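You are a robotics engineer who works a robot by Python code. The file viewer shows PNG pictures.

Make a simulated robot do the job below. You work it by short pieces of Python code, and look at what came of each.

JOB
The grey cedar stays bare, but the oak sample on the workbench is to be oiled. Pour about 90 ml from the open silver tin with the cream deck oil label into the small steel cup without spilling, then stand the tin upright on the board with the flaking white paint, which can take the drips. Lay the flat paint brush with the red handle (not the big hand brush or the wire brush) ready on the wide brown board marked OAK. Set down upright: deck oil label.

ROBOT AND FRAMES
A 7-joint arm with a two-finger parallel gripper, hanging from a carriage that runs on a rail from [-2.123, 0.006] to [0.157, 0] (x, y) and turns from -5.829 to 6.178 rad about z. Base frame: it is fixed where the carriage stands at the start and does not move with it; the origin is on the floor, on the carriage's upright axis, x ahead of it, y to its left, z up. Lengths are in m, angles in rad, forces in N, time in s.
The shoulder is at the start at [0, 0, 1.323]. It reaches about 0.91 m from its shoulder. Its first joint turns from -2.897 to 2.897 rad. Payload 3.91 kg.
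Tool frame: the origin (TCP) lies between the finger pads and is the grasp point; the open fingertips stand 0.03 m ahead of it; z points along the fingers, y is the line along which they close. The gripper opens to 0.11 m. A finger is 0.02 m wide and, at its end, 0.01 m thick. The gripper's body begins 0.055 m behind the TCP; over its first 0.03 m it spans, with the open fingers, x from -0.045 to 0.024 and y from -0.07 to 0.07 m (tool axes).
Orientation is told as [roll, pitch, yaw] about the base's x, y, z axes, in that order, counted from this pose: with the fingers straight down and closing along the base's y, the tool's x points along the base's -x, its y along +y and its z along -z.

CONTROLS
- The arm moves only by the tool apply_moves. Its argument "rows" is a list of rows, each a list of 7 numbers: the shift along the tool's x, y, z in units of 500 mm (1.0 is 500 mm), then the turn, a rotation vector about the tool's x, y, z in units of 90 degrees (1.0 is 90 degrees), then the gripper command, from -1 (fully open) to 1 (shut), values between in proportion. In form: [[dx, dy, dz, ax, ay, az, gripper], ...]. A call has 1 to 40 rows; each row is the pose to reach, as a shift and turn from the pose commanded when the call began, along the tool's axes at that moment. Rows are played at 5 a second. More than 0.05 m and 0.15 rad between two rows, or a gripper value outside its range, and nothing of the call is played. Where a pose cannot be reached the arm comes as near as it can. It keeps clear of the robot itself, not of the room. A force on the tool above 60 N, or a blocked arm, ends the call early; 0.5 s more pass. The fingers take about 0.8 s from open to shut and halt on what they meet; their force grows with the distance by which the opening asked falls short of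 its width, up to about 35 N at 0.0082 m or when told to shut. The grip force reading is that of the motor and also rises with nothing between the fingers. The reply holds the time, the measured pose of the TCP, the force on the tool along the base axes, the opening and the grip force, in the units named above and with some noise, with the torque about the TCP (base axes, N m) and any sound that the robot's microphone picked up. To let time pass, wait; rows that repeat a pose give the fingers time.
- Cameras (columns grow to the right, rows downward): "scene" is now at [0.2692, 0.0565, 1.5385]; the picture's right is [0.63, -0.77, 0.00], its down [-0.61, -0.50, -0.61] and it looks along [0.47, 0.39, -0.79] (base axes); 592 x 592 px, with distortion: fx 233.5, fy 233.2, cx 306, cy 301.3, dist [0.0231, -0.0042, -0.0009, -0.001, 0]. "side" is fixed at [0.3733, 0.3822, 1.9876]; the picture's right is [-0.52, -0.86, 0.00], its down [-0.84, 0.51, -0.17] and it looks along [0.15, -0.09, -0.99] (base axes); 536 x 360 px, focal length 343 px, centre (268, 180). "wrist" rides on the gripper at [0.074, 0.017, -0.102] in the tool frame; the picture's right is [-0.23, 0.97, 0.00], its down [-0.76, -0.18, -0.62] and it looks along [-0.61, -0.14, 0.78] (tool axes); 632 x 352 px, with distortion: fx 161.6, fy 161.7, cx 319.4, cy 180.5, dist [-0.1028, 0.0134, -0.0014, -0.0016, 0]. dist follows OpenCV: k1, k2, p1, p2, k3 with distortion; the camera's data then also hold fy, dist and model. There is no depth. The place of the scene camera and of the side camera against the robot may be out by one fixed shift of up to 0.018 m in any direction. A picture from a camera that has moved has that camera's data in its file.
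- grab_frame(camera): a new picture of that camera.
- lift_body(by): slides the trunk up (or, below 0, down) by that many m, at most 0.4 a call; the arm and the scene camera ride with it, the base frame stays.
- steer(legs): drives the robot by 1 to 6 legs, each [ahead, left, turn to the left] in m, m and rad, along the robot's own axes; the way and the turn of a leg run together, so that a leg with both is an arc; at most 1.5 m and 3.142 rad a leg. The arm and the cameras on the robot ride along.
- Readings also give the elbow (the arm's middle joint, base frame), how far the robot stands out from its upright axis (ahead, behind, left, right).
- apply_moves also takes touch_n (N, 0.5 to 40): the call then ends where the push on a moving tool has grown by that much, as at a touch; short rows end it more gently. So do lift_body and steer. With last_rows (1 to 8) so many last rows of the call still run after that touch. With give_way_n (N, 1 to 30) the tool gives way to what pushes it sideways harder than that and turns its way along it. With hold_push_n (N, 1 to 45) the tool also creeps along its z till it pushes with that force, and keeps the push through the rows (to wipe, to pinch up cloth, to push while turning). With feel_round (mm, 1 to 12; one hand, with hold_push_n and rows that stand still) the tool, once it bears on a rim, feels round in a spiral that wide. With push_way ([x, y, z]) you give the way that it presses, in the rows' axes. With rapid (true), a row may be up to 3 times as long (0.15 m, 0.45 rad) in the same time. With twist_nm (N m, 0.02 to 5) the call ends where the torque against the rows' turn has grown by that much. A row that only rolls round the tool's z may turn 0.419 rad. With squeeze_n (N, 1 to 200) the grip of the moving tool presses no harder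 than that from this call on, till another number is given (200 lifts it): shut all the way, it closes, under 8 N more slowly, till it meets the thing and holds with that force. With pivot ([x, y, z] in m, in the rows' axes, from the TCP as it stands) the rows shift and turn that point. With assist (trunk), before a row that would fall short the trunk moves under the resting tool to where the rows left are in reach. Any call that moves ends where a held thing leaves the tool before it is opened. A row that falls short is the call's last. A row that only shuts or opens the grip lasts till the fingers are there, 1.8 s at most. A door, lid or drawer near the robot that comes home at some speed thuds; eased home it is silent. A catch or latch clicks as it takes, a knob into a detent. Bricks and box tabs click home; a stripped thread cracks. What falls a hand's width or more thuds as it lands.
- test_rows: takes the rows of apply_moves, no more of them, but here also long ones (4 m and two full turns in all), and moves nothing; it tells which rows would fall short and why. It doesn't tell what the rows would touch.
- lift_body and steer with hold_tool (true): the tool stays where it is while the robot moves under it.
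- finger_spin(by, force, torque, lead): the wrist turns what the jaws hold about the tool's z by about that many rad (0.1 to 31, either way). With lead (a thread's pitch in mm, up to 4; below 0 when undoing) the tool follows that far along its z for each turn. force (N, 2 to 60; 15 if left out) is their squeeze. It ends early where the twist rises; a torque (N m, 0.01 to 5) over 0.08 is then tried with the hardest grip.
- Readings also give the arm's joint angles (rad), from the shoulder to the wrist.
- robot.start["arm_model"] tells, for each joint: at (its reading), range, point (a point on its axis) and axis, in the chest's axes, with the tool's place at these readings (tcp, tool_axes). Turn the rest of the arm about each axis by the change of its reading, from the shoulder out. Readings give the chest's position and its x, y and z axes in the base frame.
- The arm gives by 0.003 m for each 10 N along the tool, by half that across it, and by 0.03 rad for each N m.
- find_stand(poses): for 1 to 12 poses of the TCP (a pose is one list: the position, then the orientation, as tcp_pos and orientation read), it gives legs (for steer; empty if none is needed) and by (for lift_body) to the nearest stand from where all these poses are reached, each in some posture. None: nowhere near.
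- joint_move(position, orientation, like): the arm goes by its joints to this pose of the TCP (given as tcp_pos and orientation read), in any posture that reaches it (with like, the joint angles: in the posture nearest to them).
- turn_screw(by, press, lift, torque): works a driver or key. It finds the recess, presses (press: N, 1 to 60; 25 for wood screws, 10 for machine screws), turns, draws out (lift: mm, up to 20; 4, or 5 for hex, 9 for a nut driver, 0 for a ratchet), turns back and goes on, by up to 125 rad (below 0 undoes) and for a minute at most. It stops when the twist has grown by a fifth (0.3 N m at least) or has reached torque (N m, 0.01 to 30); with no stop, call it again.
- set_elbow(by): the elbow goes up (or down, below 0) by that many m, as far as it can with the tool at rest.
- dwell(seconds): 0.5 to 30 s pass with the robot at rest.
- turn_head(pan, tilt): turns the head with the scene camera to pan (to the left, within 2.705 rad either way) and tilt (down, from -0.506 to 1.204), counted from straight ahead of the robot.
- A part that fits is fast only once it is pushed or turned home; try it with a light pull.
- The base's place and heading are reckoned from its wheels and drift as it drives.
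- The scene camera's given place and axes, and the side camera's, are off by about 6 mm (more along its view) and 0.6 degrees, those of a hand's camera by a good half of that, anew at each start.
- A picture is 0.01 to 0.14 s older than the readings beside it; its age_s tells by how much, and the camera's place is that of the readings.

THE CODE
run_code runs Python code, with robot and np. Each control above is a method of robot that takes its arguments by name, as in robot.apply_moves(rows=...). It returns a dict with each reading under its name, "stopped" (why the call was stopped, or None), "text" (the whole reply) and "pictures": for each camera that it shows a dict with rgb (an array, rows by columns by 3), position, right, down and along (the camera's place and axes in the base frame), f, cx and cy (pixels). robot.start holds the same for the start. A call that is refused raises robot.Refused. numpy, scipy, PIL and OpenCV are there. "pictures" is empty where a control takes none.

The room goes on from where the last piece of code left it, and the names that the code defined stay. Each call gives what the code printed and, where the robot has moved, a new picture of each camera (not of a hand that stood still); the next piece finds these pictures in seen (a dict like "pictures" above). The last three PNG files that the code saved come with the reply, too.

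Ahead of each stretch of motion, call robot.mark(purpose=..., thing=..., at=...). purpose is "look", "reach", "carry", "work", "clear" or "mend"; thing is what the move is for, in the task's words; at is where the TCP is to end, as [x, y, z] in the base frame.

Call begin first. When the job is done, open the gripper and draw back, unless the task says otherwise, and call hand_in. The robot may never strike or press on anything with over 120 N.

Request:
begin()

```text
The code runs in /workdir/runs/start0.
time: 0.0
tcp_pos: [0.1754, 0.4371, 1.1737]
orientation: [0.0, 0.001, -0.001]
contact_force: [0.1, 0.7, 0.5]
torque: [0.0, -0.01, 0.01]
gripper_width: 0.1099
grip_force: 0.0
joint angles: [-0.353, 1.288, -1.189, 1.878, 1.395, -2.011, 2.136]
elbow: [0.3108, 0.1528, 1.24]
trunk travel left (down, up): [-0.246, 0.334]
robot x, y, heading: [-0.004, 0.003, -0.002]
stands out: [0.393, 0.094, 0.507, 0.094]
chest position: [-0.0007, -0.001, 1.3229]
chest axes: [[1.0, 0.0, 0.0], [0.0, 1.0, 0.0], [0.0, 0.0, 1.0]]
head pan, tilt: [0.684, 0.913]
at 0 s; pictures: scene, wrist, side
```

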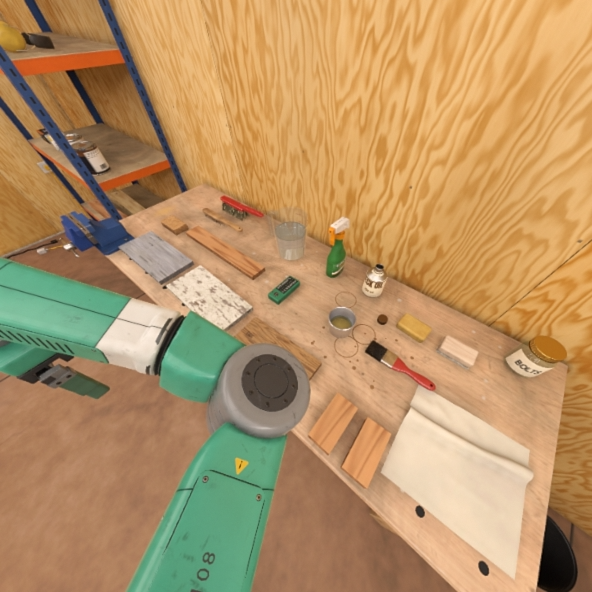

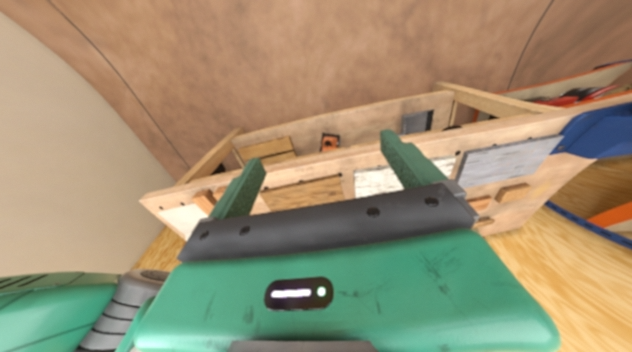

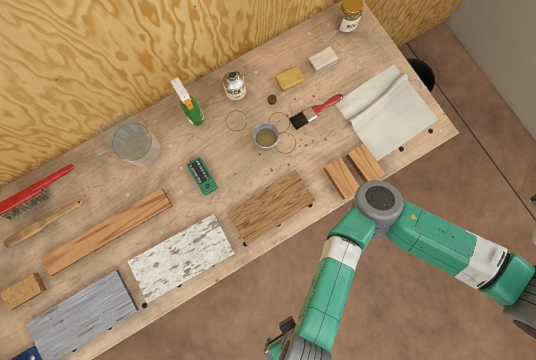

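```python
from PIL import Image
import cv2
print(robot.start.keys())
for k,v in robot.start.items():
    if k not in ('pictures',): print(k, v)
P=robot.start['pictures']
for n,p in P.items():
    print(n,{k:v for k,v in p.items() if k!='rgb'}, p['rgb'].shape)
def crop(p,box,s,name):
    im=Image.fromarray(p['rgb'] if isinstance(p,dict) else p).crop(box)
    im=im.resize((im.width*s,im.height*s),Image.BICUBIC); im.save(name)
crop(P['scene'],(260,190,460,410),5,'a.png')
crop(P['side'],(190,50,370,170),6,'b.png')
crop(P['side'],(0,130,400,360),3,'c.png')
```

```text
dict_keys(['stopped', 'text', 'time', 'tcp_pos', 'orientation', 'contact_force', 'torque', 'gripper_width', 'grip_force', 'joint angles', 'elbow', 'trunk travel left (down, up)', 'robot x, y, heading', 'stands out', 'chest position', 'chest axes', 'head pan, tilt', 'pictures', 'arm_model'])
stopped None
text time: 0.0
tcp_pos: [0.1754, 0.4371, 1.1737]
orientation: [0.0, 0.001, -0.001]
contact_force: [0.1, 0.7, 0.5]
torque: [0.0, -0.01, 0.01]
gripper_width: 0.1099
grip_force: 0.0
joint angles: [-0.353, 1.288, -1.189, 1.878, 1.395, -2.011, 2.136]
elbow: [0.3108, 0.1528, 1.24]
trunk travel left (down, up): [-0.246, 0.334]
robot x, y, heading: [-0.004, 0.003, -0.002]
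stands out: [0.393, 0.094, 0.507, 0.094]
chest position: [-0.0007, -0.001, 1.3229]
chest axes: [[1.0, 0.0, 0.0], [0.0, 1.0, 0.0], [0.0, 0.0, 1.0]]
head pan, tilt: [0.684, 0.913]
time 0.0
tcp_pos [0.1754, 0.4371, 1.1737]
orientation [0.0, 0.001, -0.001]
contact_force [0.1, 0.7, 0.5]
torque [0.0, -0.01, 0.01]
gripper_width 0.1099
grip_force 0.0
joint angles [-0.353, 1.288, -1.189, 1.878, 1.395, -2.011, 2.136]
elbow [0.3108, 0.1528, 1.24]
trunk travel left (down, up) [-0.246, 0.334]
robot x, y, heading [-0.004, 0.003, -0.002]
stands out [0.393, 0.094, 0.507, 0.094]
chest position [-0.0007, -0.001, 1.3229]
chest axes [[1.0, 0.0, 0.0], [0.0, 1.0, 0.0], [0.0, 0.0, 1.0]]
head pan, tilt [0.684, 0.913]
arm_model {'at': [-0.35273, 1.28805, -1.18909, 1.8771, 1.39522, -2.0101, 2.13558], 'range': [[-2.86234, 2.86234], [-1.15192, 2.16421], [-2.56563, 2.56563], [0.03491, 2.56563], [-2.86234, 2.86234], [-2.00713, 2.00713], [-3.00197, 3.00197]], 'point': [[0.0, 0.0, 0.1028], [0.0, 0.0, 0.0], [0.0961, 0.0354, -0.0297], [0.3121, 0.152, -0.0858], [0.2884, 0.2584, -0.0448], [0.1749, 0.4374, 0.0547], [0.1749, 0.4374, -0.0153]], 'axis': [[0.0, 0.0, -1.0], [0.3455, -0.9384, 0.0], [0.9012, 0.3318, -0.279], [0.3717, -0.2601, 0.8912], [-0.4845, 0.7645, 0.4252], [0.8446, 0.5353, 0.0], [0.0, 0.0, -1.0]], 'slides': [False, False, False, False, False, False, False], 'tcp': [0.1749, 0.4374, -0.1503], 'tool_axes': [[-1.0, -0.0001, 0.0], [-0.0001, 1.0, 0.0], [0.0, 0.0, -1.0]]}
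scene {'position': array([0.2692, 0.0565, 1.5385]), 'right': array([ 0.6321, -0.7749,  0.    ]), 'down': array([-0.6134, -0.5004, -0.611 ]), 'along': array([ 0.4735,  0.3862, -0.7916]), 'f': 233.5, 'cx': 306.0, 'cy': 301.3, 'fy': 233.2, 'dist': array([ 0.0231, -0.0042, -0.0009, -0.001 ,  0.    ]), 'model': 'radial', 'age_s': 0.016} (592, 592, 3)
wrist {'position': array([0.1005, 0.4567, 1.2738]), 'right': array([ 2.264e-01,  9.741e-01, -7.000e-04]), 'down': array([ 0.7624, -0.1768,  0.6225]), 'along': array([ 0.6062, -0.1415, -0.7827]), 'f': 161.6, 'cx': 319.4, 'cy': 180.5, 'fy': 161.7, 'dist': array([-0.1028,  0.0134, -0.0014, -0.0016,  0.    ]), 'model': 'radial', 'age_s': 0.031} (352, 632, 3)
side {'position': array([0.3733, 0.3822, 1.9876]), 'right': array([-0.517, -0.856,  0.   ]), 'down': array([-0.8433,  0.5093, -0.1715]), 'along': array([ 0.1468, -0.0886, -0.9852]), 'f': 343.2, 'cx': 268.0, 'cy': 180.0, 'age_s': 0.045} (360, 536, 3)
at 0 s; pictures: a.png, b.png, c.png
```

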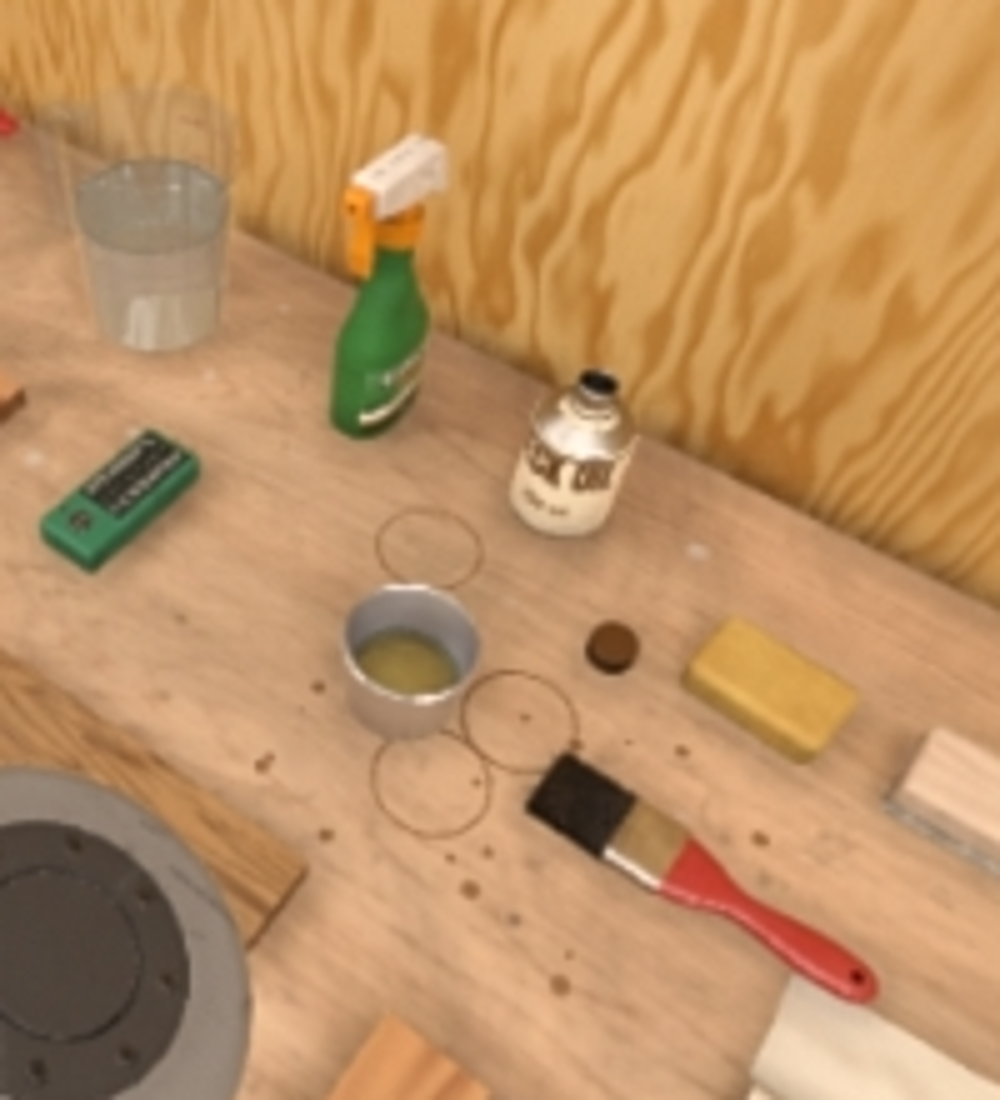

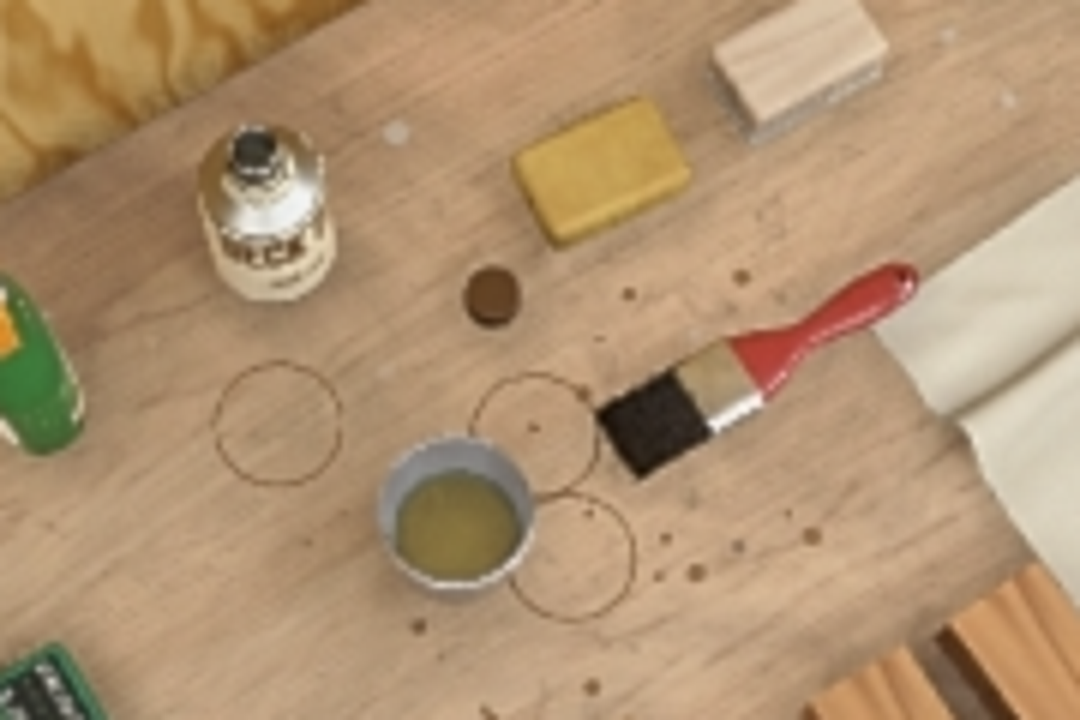

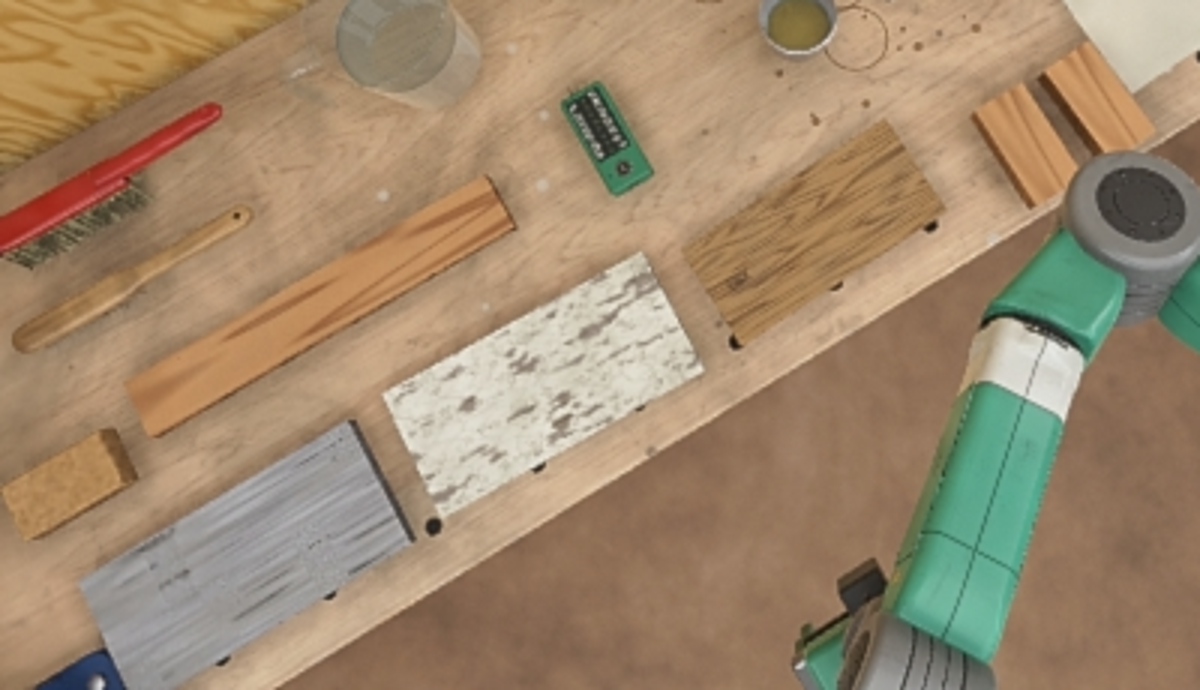

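```python
def K(p): return np.array([[p['f'],0,p['cx']],[0,p.get('fy',p['f']),p['cy']],[0,0,1]])
def D(p): return np.array(p.get('dist',np.zeros(5)),float)
def Rm(p): return np.array([p['right'],p['down'],p['along']],float)
def ray(p,uv):
    x=cv2.undistortPointsIter(np.array([[uv]],float),K(p),D(p),None,None,(3,100,1e-9))[0,0]
    d=Rm(p).T@np.array([x[0],x[1],1]); return np.array(p['position'],float),d/np.linalg.norm(d)
def proj(p,X):
    X=np.atleast_2d(np.array(X,float))
    Xc=(X-p['position'])@Rm(p).T
    return cv2.projectPoints(Xc,np.zeros(3),np.zeros(3),K(p),D(p))[0][:,0]
def onz(p,uv,z):
    o,d=ray(p,uv); return o+d*(z-o[2])/d[2]
def tri(*obs):
    A=np.zeros((3,3));b=np.zeros(3);R=[]
    for p,uv in obs:
        o,d=ray(p,uv);M=np.eye(3)-np.outer(d,d);A+=M;b+=M@o;R.append((o,M))
    X=np.linalg.solve(A,b); return X,[np.linalg.norm(M@(X-o)) for o,M in R]
def avg(cam,n=6):
    ims=[]
    for i in range(n):
        r=robot.grab_frame(camera=cam); p=r['pictures'][cam]; ims.append(p['rgb'].astype(float))
    p=dict(p); p['rgb']=np.clip(np.mean(ims,0),0,255).astype(np.uint8); return p
S0=avg('scene');D0=avg('side');W0=avg('wrist')
r=robot.grab_frame(camera='side');print(r['text'])
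np.set_printoptions(precision=4,suppress=True)
sc=lambda x,y:(260+x/5-.5,190+y/5-.5)
sd=lambda x,y:(190+x/6-.5,50+y/6-.5)
for n,a,b in [('ring1',(429,548),(278,423)),('ring2',(521,720),(535,434)),('ring3',(431,782),(572,556)),('dot',(561,985),(812,536)),('dot2',(470,889),(696,572)),('dot3',(760,838),(741,277)),('white',(696,551),(396,132)),
  ('mouth',(599,382),(254,147)),('cup rim',(412,642),(456,511)),('cap',(613,643),(492,293)),('hole',(857,977),(903,277)),('bristle1',(568,755),(599,412)),('bristle2',(528,806),(641,475))]:
    print(n,*tri((S0,sc(*a)),(D0,sd(*b))))
crop(S0,(350,250,400,305),18,'a.png')
crop(D0,(215,62,290,160),10,'b.png')
crop(D0,(220,160,320,255),10,'c.png')
```

```text
taken
ring1 [0.767  0.2727 0.8776] [np.float64(0.005540161123611092), np.float64(0.005540161123611025)]
ring2 [0.6898 0.1498 0.8692] [np.float64(0.004668812069935042), np.float64(0.004668812069934974)]
ring3 [0.6163 0.1701 0.8694] [np.float64(0.006220590378899091), np.float64(0.006220590378899111)]
dot [0.5597 0.0445 0.8586] [np.float64(0.004687359410459365), np.float64(0.004687359410459235)]
dot2 [0.5736 0.1142 0.865 ] [np.float64(0.005810326992186699), np.float64(0.005810326992186798)]
dot3 [ 0.7133 -0.0047  0.8614] [np.float64(0.0026966323617796054), np.float64(0.002696632361779532)]
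white [0.8881 0.1238 0.8728] [np.float64(0.003783528819434181), np.float64(0.00378352881943414)]
mouth [0.8568 0.2213 1.0049] [np.float64(0.004167278877734142), np.float64(0.004167278877734201)]
cup rim [0.6561 0.2216 0.9329] [np.float64(0.005154974236641734), np.float64(0.005154974236641846)]
cap [0.7697 0.1304 0.885 ] [np.float64(0.004224946413211331), np.float64(0.004224946413211252)]
hole [ 0.6624 -0.0809  0.8707] [np.float64(0.002905286047136489), np.float64(0.0029052860471363543)]
bristle1 [0.6808 0.1132 0.8769] [np.float64(0.0037132680029734696), np.float64(0.0037132680029735685)]
bristle2 [0.6354 0.1138 0.8775] [np.float64(0.0054877991846482834), np.float64(0.005487799184648469)]
at 0 s; pictures: a.png, b.png, c.png
```

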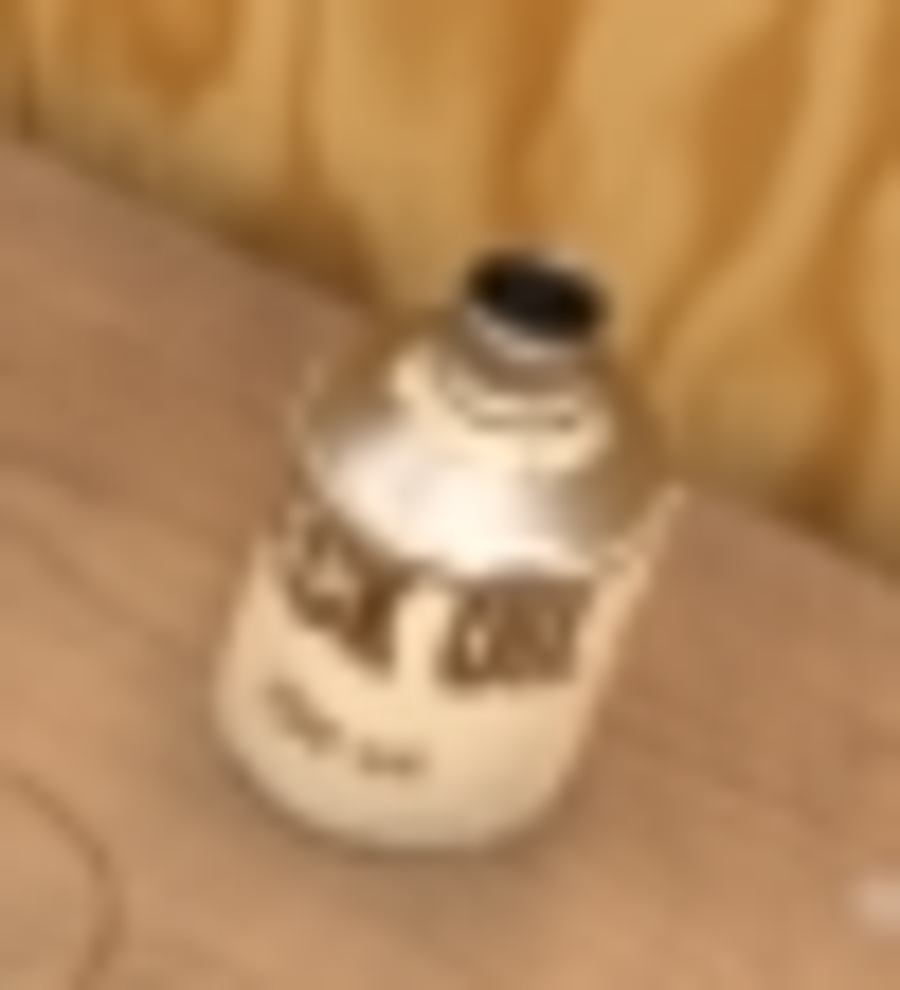

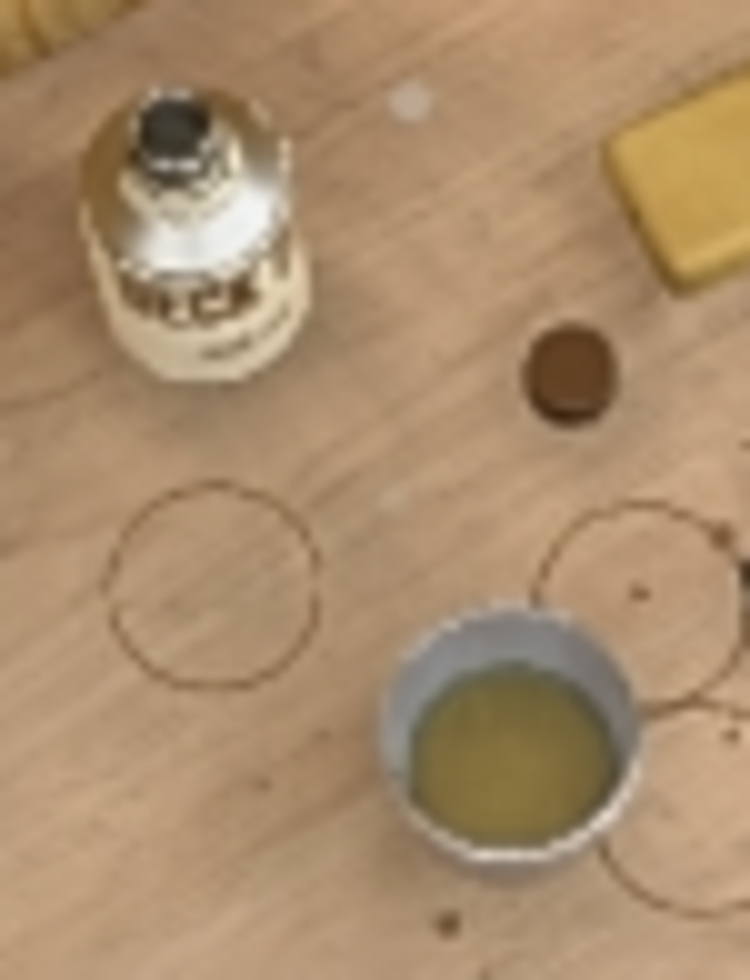

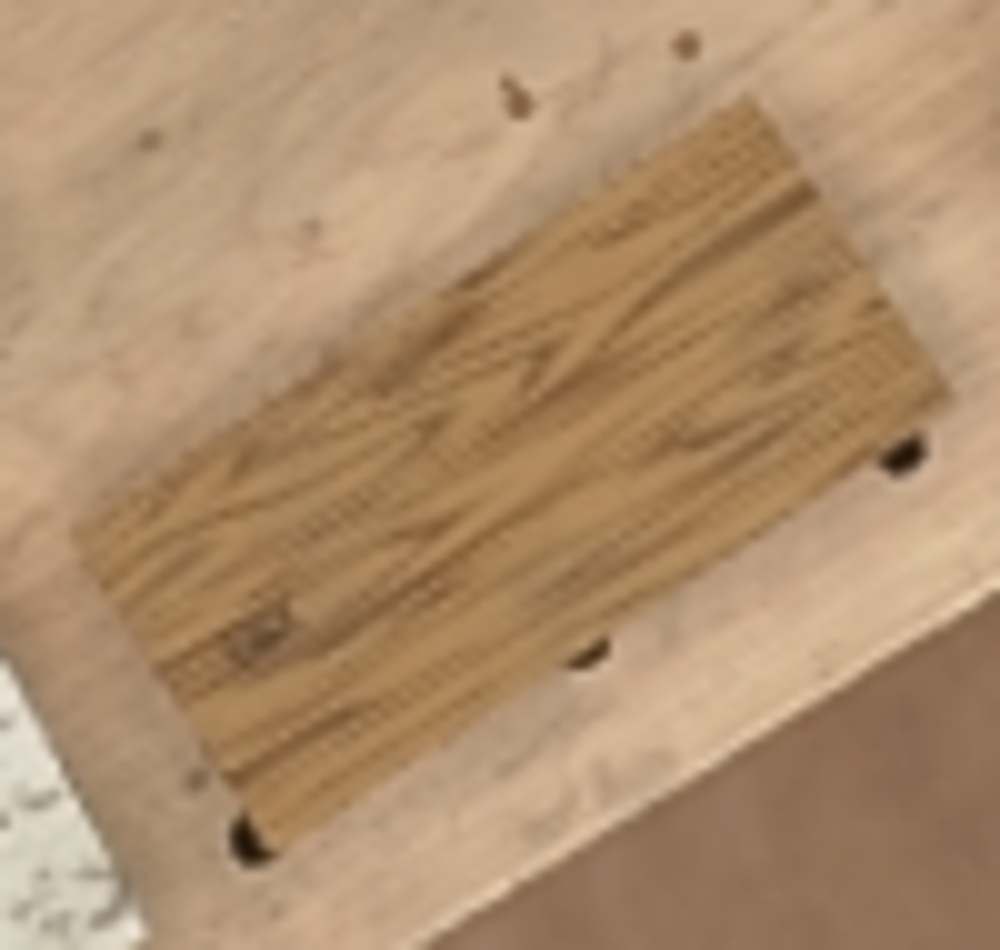

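```python
from scipy.spatial.transform import Rotation as Ro, Slerp
from scipy.optimize import least_squares
AM=robot.start['arm_model']; Q0=np.array(AM['at']); RG=np.array(AM['range']); PT=np.array(AM['point']); AX=np.array(AM['axis']); AX/=np.linalg.norm(AX,axis=1)[:,None]
R0=np.diag([-1.,1,-1])
def fk(q,chest):
    R=np.eye(3);t=np.zeros(3);pts=[];axs=[]
    for i in range(7):
        pts.append(R@PT[i]+t+chest);axs.append(R@AX[i])
        Ri=Ro.from_rotvec(AX[i]*(q[i]-Q0[i])).as_matrix()
        t=t+R@(PT[i]-Ri@PT[i]);R=R@Ri
    return R@np.array(AM['tcp'])+t+chest,R@R0,np.array(pts),np.array(axs)
def o2R(o): return Ro.from_euler('xyz',o).as_matrix()@R0
def R2o(R): return Ro.from_matrix(R@R0.T).as_euler('xyz')
def ik(p,R,q,chest,n=60):
    q=np.array(q,float)
    for i in range(n):
        P_,R_,pts,axs=fk(q,chest)
        e=np.r_[p-P_,0.3*Ro.from_matrix(R@R_.T).as_rotvec()]
        if np.linalg.norm(e)<1e-5:break
        J=np.vstack([np.cross(axs,P_-pts).T,0.3*axs.T])
        dq=J.T@np.linalg.solve(J@J.T+1e-4*np.eye(6),e)
        dq*=min(1,0.3/np.abs(dq).max())
        q=np.clip(q+dq,RG[:,0],RG[:,1])
    return q,np.linalg.norm(e)
def side(az,pit):
    az,pit=np.radians([az,pit])
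    z=np.array([np.cos(az)*np.cos(pit),np.sin(az)*np.cos(pit),-np.sin(pit)])
    x=np.array([np.cos(az)*np.sin(pit),np.sin(az)*np.sin(pit),np.cos(pit)])
    return np.c_[x,np.cross(z,x),z]
for n,uv,z in [('white',(181,258),.885),('oak',(271,207),.885),('spray',(197,119),.87),('sprayTop',(179,88),1.07),('meter',(202,176),.89),('edge',(262,255),.87),('wall',(220,66),.87),('jug',(143,148),.87)]:
    print(n,onz(D0,uv,z))
print(proj(D0,[W0['position'],[.1754,.4371,1.1737],[0.3108, 0.1528, 1.24]]),proj(S0,[W0['position'],[.1754,.4371,1.1737],[0.3108, 0.1528, 1.24]]))
Rg=side(20,25)
print(R2o(Rg))
print(robot.find_stand(poses=[[.857,.221,.93,*R2o(Rg)],[.5,.55,.95,*R2o(side(60,25))],[.66,0,.9,0,0,1.57]]))
ch=np.array([.15,0,1.323])
rng=np.random.default_rng(0)
sol=[]
for i in range(60):
    q,e=ik(np.array([.857,.221,.93]),Rg,rng.uniform(RG[:,0],RG[:,1])*0.7,ch,150)
    if e<1e-4: sol.append((q,fk(q,ch)[2][3]))
for q,el in sorted(sol,key=lambda s:s[0][2]): print(q.round(2),el.round(2))
crop(S0,(0,320,130,420),7,'a.png')
crop(W0,(0,0,632,352),2,'b.png')
```

```text
white [0.4661 0.645  0.885 ]
oak [0.4571 0.3204 0.885 ]
spray [0.8458 0.3798 0.87  ]
sprayTop [0.8686 0.3791 1.07  ]
meter [0.6591 0.4604 0.89  ]
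edge [0.3422 0.4234 0.87  ]
wall [0.9744 0.216  0.87  ]
jug [0.8504 0.5848 0.87  ]
[[308.3869 384.0691]
 [292.7231 329.462 ]
 [372.9674 209.4166]] [[-48.2079 355.8915]
 [ 90.5731 355.7171]
 [267.3429 387.9985]]
[ 0.      1.1345 -2.7925]
{'stopped': None, 'text': 'legs: [[0.1535, -0.0004, 0.0]]\nby: -0.2', 'legs': [[0.1535, -0.0004, 0.0]], 'by': -0.2, 'pictures': {}}
[ 0.04  1.51 -2.57  1.11 -0.15 -0.59 -0.57] [0.5  0.01 1.27]
[ 0.32  1.14 -1.84  1.11 -0.14 -0.51 -1.49] [ 0.46 -0.07  1.17]
[ 2.23 -0.89 -1.71  1.11  0.16 -0.59  1.92] [0.35 0.2  1.1 ]
[ 2.22 -0.9  -1.69  1.11  0.15 -0.59  1.89] [0.35 0.2  1.11]
[ 2.22 -0.9  -1.68  1.11  0.15 -0.59  1.88] [0.35 0.2  1.11]
[ 2.22 -0.99 -1.54  1.11  0.14 -0.6   1.73] [0.36 0.21 1.13]
[ 2.22 -1.01 -1.51  1.11  0.14 -0.61  1.7 ] [0.36 0.22 1.13]
[ 0.33  0.84 -1.34  1.11 -0.05 -0.48 -2.15] [ 0.42 -0.05  1.09]
[ 2.24 -1.13 -1.32  1.11  0.12 -0.62  1.48] [0.38 0.23 1.16]
[ 2.25 -1.15 -1.28  1.11  0.11 -0.63  1.44] [0.38 0.23 1.17]
[ 2.25 -1.15 -1.28  1.11  0.11 -0.63  1.44] [0.38 0.23 1.17]
[ 2.25 -1.15 -1.28  1.11  0.11 -0.63  1.44] [0.38 0.23 1.17]
[ 0.31  0.8  -1.26  1.11 -0.04 -0.48 -2.25] [ 0.41 -0.05  1.08]
[ 0.13  0.61 -0.75  1.11  0.04 -0.48 -2.74] [ 0.38 -0.    1.05]
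[-0.05  0.54 -0.41  1.11  0.08 -0.49 -3.  ] [0.36 0.03 1.04]
[-0.05  0.54 -0.41  1.11  0.08 -0.49 -3.  ] [0.36 0.03 1.04]
[-0.3   0.52  0.02  1.11  0.12 -0.5   3.  ] [0.35 0.06 1.03]
[-0.3   0.52  0.02  1.11  0.12 -0.5   3.  ] [0.35 0.06 1.03]
[-0.3   0.52  0.02  1.11  0.12 -0.5   3.  ] [0.35 0.06 1.03]
[-0.3   0.52  0.02  1.11  0.12 -0.5   3.  ] [0.35 0.06 1.03]
[-0.3   0.52  0.02  1.11  0.12 -0.5   3.  ] [0.35 0.06 1.03]
[-0.51  0.54  0.38  1.11  0.14 -0.52  2.77] [0.34 0.09 1.04]
[-0.63  0.58  0.6   1.11  0.15 -0.53  2.62] [0.34 0.11 1.04]
[-0.86  0.75  1.16  1.11  0.16 -0.56  2.18] [0.34 0.17 1.07]
[-0.9   0.81  1.29  1.11  0.16 -0.58  2.06] [0.34 0.18 1.09]
[-0.92  0.99  1.61  1.11  0.14 -0.6   1.72] [0.36 0.21 1.13]
[-0.91  1.1   1.78  1.11  0.12 -0.62  1.53] [0.37 0.22 1.15]
[-0.9   1.12  1.81  1.11  0.12 -0.62  1.5 ] [0.37 0.23 1.16]
[-0.89  1.15  1.86  1.11  0.11 -0.63  1.43] [0.38 0.23 1.17]
[-0.84  1.27  2.05  1.11  0.08 -0.64  1.21] [0.4  0.23 1.2 ]
at 0 s; pictures: scene, wrist, side, a.png, b.png
```

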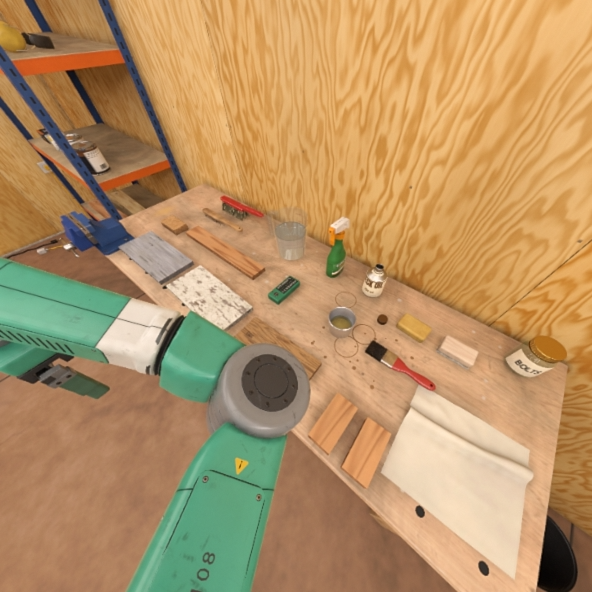

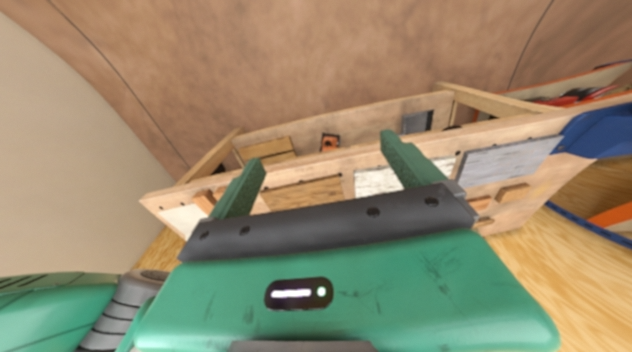

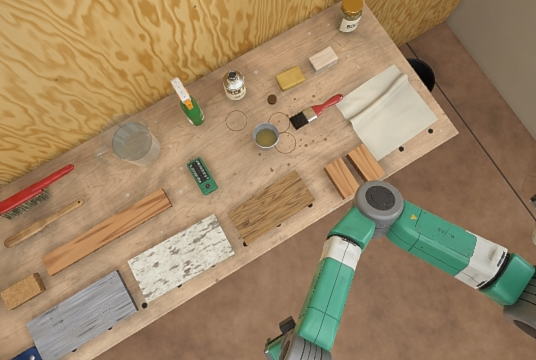

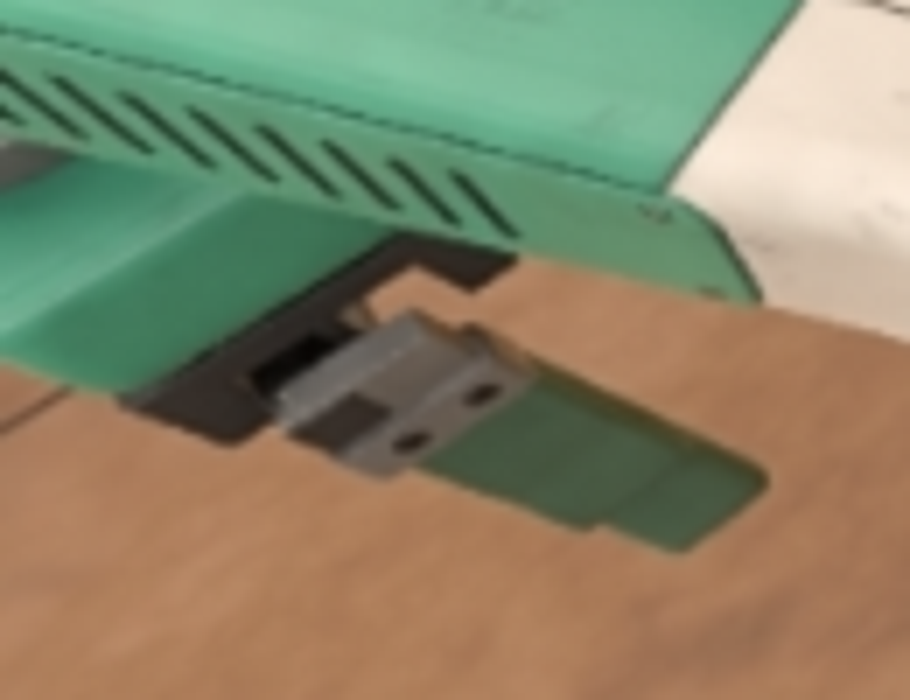

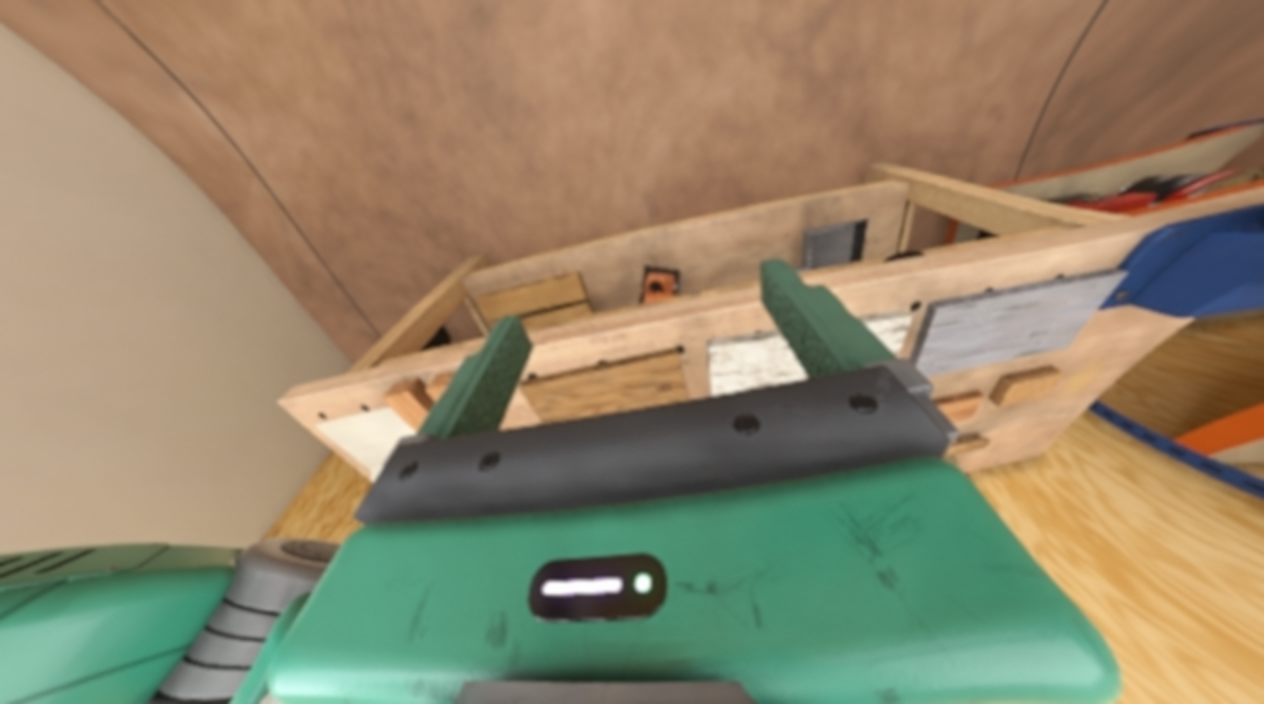

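```python
ZT=0.87
def tiltR(daz,th):
    d=np.array([np.cos(np.radians(daz)),np.sin(np.radians(daz)),0])
    return Ro.from_rotvec(np.cross([0,0,1],d)*np.radians(th)).as_matrix(),d
def sim(keys,q,ch,show=True):
    p,R,_,_=fk(q,ch); out=[]
    for nm,p1,R1 in keys:
        sl=Slerp([0,1],Ro.from_matrix([R,R1])); m6=9;me=0
        for s in np.linspace(0,1,15)[1:]:
            q,e=ik(p+(p1-p)*s,sl(s).as_matrix(),q,ch); m6=min(m6,abs(q[5]));me=max(me,e)
        p,R=p1,R1
        if show: print('  ',nm,q.round(2),'elb',fk(q,ch)[2][3].round(2),'m6 %.2f err %.4f'%(m6,me))
    return q
for dz in (0,-0.1):
  for qs in ([0.33,0.9,-1.45,1.11,-0.05,-0.48,-2.0],):
    for az,paz,daz in ((20,15,-55),(15,25,-45),(20,5,75)):
        ch=np.array([.15,0,1.323+dz]);pit=25
        Rg=side(az,pit);pg=np.array([.85,.221,.93])
        q,e=ik(pg-Rg[:,2]*.15,Rg,qs,ch)
        keys=[('pre',pg-Rg[:,2]*.15,Rg),('grasp',pg,Rg),('lift',pg+[0,0,.07],Rg)]
        for th in (0,55,110):
            T,d=tiltR(daz,th); lip=np.array([.656,.221,.955+(0.12 if th==0 else 0)])-d*(0.08 if th==0 else 0.01)
            keys.append(('t%d'%th,lip-T@(np.array([0,0,.075])+d*.013),T@side(paz,pit)))
        keys+=[keys[-2],keys[-3],('white',np.array([.48,.6,.95]),side(55,pit))]
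        print(dz,az,paz,daz);sim(keys,q,ch)
```

```text
0 20 15 -55
   pre [ 0.86  0.81 -1.72  1.86 -0.05 -0.84 -2.16] elb [ 0.34 -0.17  1.07] m6 0.84 err 0.0000
   grasp [ 0.36  0.88 -1.45  1.15 -0.08 -0.51 -2.03] elb [ 0.42 -0.06  1.1 ] m6 0.51 err 0.0000
   lift [ 0.43  0.98 -1.48  1.33  0.08 -0.64 -2.1 ] elb [ 0.44 -0.09  1.13] m6 0.52 err 0.0000
   t0 [ 0.59  0.62 -1.75  2.01 -0.38 -1.29 -2.01] elb [ 0.34 -0.08  1.03] m6 0.70 err 0.0000
   t55 [ 0.95  0.54 -1.82  1.87  0.27 -0.67 -1.77] elb [ 0.28 -0.12  1.01] m6 0.67 err 0.0000
   t110 [ 0.8   1.08 -2.04  1.8   1.44  0.15 -1.57] elb [ 0.39 -0.2   1.14] m6 0.09 err 0.0000
   t55 [ 0.95  0.53 -1.82  1.87  0.27 -0.67 -1.77] elb [ 0.28 -0.12  1.01] m6 0.10 err 0.0000
   t0 [ 0.59  0.61 -1.75  2.01 -0.39 -1.29 -2.01] elb [ 0.34 -0.08  1.03] m6 0.72 err 0.0000
   white [-0.27  0.79 -1.48  1.44 -0.2  -0.8  -1.98] elb [0.39 0.1  1.07] m6 0.80 err 0.0000
0 15 25 -45
   pre [ 0.81  0.75 -1.68  1.86 -0.15 -0.95 -2.12] elb [ 0.34 -0.15  1.06] m6 0.95 err 0.0000
   grasp [ 0.33  0.86 -1.41  1.15 -0.16 -0.6  -1.96] elb [ 0.42 -0.05  1.09] m6 0.60 err 0.0000
   lift [ 0.39  0.95 -1.43  1.33  0.   -0.74 -2.05] elb [ 0.43 -0.08  1.12] m6 0.61 err 0.0000
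   t0 [ 0.77  0.67 -1.88  2.09 -0.28 -1.12 -2.1 ] elb [ 0.33 -0.12  1.04] m6 0.77 err 0.0000
   t55 [ 0.95  0.7  -1.88  1.86  0.55 -0.55 -1.93] elb [ 0.31 -0.16  1.04] m6 0.55 err 0.0000
   t110 [ 0.96  0.75 -1.79  1.74  1.99 -0.45 -2.41] elb [ 0.32 -0.17  1.06] m6 0.19 err 0.0000
   t55 [ 0.93  0.73 -1.89  1.86  0.53 -0.54 -1.88] elb [ 0.31 -0.16  1.05] m6 0.11 err 0.0000
   t0 [ 0.75  0.7  -1.88  2.09 -0.28 -1.13 -2.07] elb [ 0.33 -0.12  1.04] m6 0.59 err 0.0000
   white [-0.27  0.77 -1.46  1.44 -0.2  -0.8  -2.  ] elb [0.38 0.1  1.07] m6 0.80 err 0.0000
0 20 5 75
   pre [ 0.86  0.81 -1.72  1.86 -0.05 -0.84 -2.16] elb [ 0.34 -0.17  1.07] m6 0.84 err 0.0000
   grasp [ 0.36  0.88 -1.45  1.15 -0.08 -0.51 -2.03] elb [ 0.42 -0.06  1.1 ] m6 0.51 err 0.0000
   lift [ 0.43  0.98 -1.48  1.33  0.08 -0.64 -2.1 ] elb [ 0.44 -0.09  1.13] m6 0.52 err 0.0000
   t0 [ 1.14  0.68 -1.97  2.16 -0.33 -1.19 -2.05] elb [ 0.27 -0.18  1.04] m6 0.70 err 0.0000
   t55 [ 0.6   0.76 -1.84  1.8  -0.32 -1.74 -2.55] elb [ 0.37 -0.1   1.06] m6 1.23 err 0.0000
   t110 [-0.09  1.52 -2.39  1.6   0.8  -2.01 -2.48] elb [0.5  0.06 1.28] m6 1.79 err 0.0821
   t55 [ 0.2   1.43 -2.31  1.79  0.44 -1.69 -1.76] elb [ 0.5  -0.04  1.25] m6 1.69 err 0.0000
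   t0 [ 0.65  1.44 -2.24  2.16 -0.12 -1.4  -1.15] elb [ 0.45 -0.19  1.25] m6 1.40 err 0.0000
   white [-0.36  1.25 -2.    1.44 -0.08 -0.87 -1.34] elb [0.45 0.15 1.19] m6 0.87 err 0.0000
-0.1 20 15 -55
   pre [ 0.81  0.99 -1.6   2.02  0.15 -1.02 -2.16] elb [ 0.38 -0.19  1.03] m6 1.02 err 0.0000
   grasp [ 0.44  1.02 -1.48  1.39  0.14 -0.7  -2.13] elb [ 0.44 -0.1   1.04] m6 0.70 err 0.0000
   lift [ 0.46  1.13 -1.45  1.49  0.28 -0.8  -2.17] elb [ 0.46 -0.11  1.08] m6 0.70 err 0.0000
   t0 [ 0.45  0.89 -1.63  2.17 -0.14 -1.54 -1.95] elb [ 0.41 -0.09  1.  ] m6 0.86 err 0.0000
   t55 [ 0.85  0.58 -1.63  2.07  0.36 -0.93 -1.76] elb [ 0.31 -0.12  0.93] m6 0.93 err 0.0000
   t110 [ 0.94  0.49 -1.49  2.01  1.15 -0.67 -1.66] elb [ 0.28 -0.12  0.91] m6 0.67 err 0.0000
   t55 [ 0.85  0.59 -1.63  2.07  0.36 -0.93 -1.75] elb [ 0.31 -0.12  0.93] m6 0.69 err 0.0000
   t0 [ 0.45  0.89 -1.63  2.17 -0.14 -1.54 -1.94] elb [ 0.41 -0.09  1.  ] m6 0.98 err 0.0000
   white [-0.24  1.   -1.52  1.63  0.02 -0.99 -1.99] elb [0.43 0.11 1.03] m6 0.99 err 0.0000
-0.1 15 25 -45
   pre [ 0.74  0.93 -1.56  2.02  0.05 -1.15 -2.13] elb [ 0.39 -0.16  1.01] m6 1.15 err 0.0000
   grasp [ 0.41  0.99 -1.43  1.39  0.06 -0.79 -2.08] elb [ 0.44 -0.09  1.03] m6 0.79 err 0.0000
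   lift [ 0.43  1.09 -1.4   1.49  0.19 -0.9  -2.13] elb [ 0.46 -0.1   1.06] m6 0.80 err 0.0000
   t0 [ 0.61  0.88 -1.69  2.25 -0.06 -1.35 -2.07] elb [ 0.39 -0.12  0.99] m6 0.94 err 0.0000
   t55 [ 0.91  0.68 -1.67  2.06  0.63 -0.84 -1.96] elb [ 0.31 -0.15  0.94] m6 0.84 err 0.0000
   t110 [ 0.94  0.59 -1.48  1.95  1.5  -0.74 -1.9 ] elb [ 0.3  -0.14  0.93] m6 0.74 err 0.0000
   t55 [ 0.91  0.69 -1.68  2.06  0.63 -0.83 -1.94] elb [ 0.32 -0.15  0.95] m6 0.74 err 0.0000
   t0 [ 0.61  0.89 -1.69  2.25 -0.06 -1.36 -2.06] elb [ 0.4  -0.13  1.  ] m6 0.87 err 0.0000
   white [-0.24  0.96 -1.49  1.63  0.01 -0.99 -2.03] elb [0.43 0.11 1.02] m6 0.99 err 0.0000
-0.1 20 5 75
   pre [ 0.81  0.99 -1.6   2.02  0.15 -1.02 -2.16] elb [ 0.38 -0.19  1.03] m6 1.02 err 0.0000
   grasp [ 0.44  1.02 -1.48  1.39  0.14 -0.7  -2.13] elb [ 0.44 -0.1   1.04] m6 0.70 err 0.0000
   lift [ 0.46  1.13 -1.45  1.49  0.28 -0.8  -2.17] elb [ 0.46 -0.11  1.08] m6 0.70 err 0.0000
   t0 [ 0.95  0.88 -1.75  2.33 -0.1  -1.43 -2.02] elb [ 0.34 -0.2   0.99] m6 0.86 err 0.0000
   t55 [ 0.51  1.07 -1.82  2.    0.01 -1.94 -2.43] elb [ 0.44 -0.12  1.05] m6 1.48 err 0.0000
   t110 [-0.1   1.81 -2.41  1.8   1.01 -2.01 -2.46] elb [0.5  0.06 1.28] m6 1.98 err 0.0139
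   t55 [ 0.2   1.7  -2.26  2.    0.66 -1.7  -1.73] elb [ 0.5  -0.04  1.25] m6 1.70 err 0.0000
   t0 [ 0.66  1.68 -2.08  2.33  0.13 -1.42 -1.15] elb [ 0.45 -0.19  1.24] m6 1.42 err 0.0000
   white [-0.33  1.47 -1.97  1.63  0.14 -0.95 -1.38] elb [0.47 0.15 1.17] m6 0.95 err 0.0000
at 0 s; pictures: none, as the robot has not moved
```

```python
robot.mark(purpose='reach',thing='silver tin with the cream deck oil label',at=[0.857,0.221,0.93])
r=robot.steer(legs=[[0.15,0,0]])
print(r['text'])
S1=avg('scene');D1=avg('side');W1=avg('wrist');r1=r
print(S1['position'],D1['position'],W1['position'])
crop(S1,(220,140,440,360),5,'a.png')
crop(D1,(180,130,420,340),5,'b.png')
```

```text
time: 1.6
tcp_pos: [0.3258, 0.4366, 1.1737]
orientation: [0.0, 0.001, 0.001]
contact_force: [-0.2, -0.8, -0.6]
torque: [0.02, 0.0, -0.02]
gripper_width: 0.1099
grip_force: 0.1
joint angles: [-0.353, 1.288, -1.189, 1.878, 1.395, -2.011, 2.136]
elbow: [0.4625, 0.1501, 1.2403]
trunk travel left (down, up): [-0.246, 0.334]
robot x, y, heading: [0.1498, -0.001, 0.004]
stands out: [0.393, 0.094, 0.507, 0.094]
chest position: [0.1514, 0.0004, 1.3233]
chest axes: [[1.0, 0.0014, 0.0], [-0.0014, 1.0, 0.0], [0.0, 0.0, 1.0]]
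head pan, tilt: [0.684, 0.913]
[0.4209 0.0561 1.5385] [0.3733 0.3822 1.9876] [0.2524 0.4548 1.2739]
at 2 s; pictures: scene, wrist, side, a.png, b.png
```

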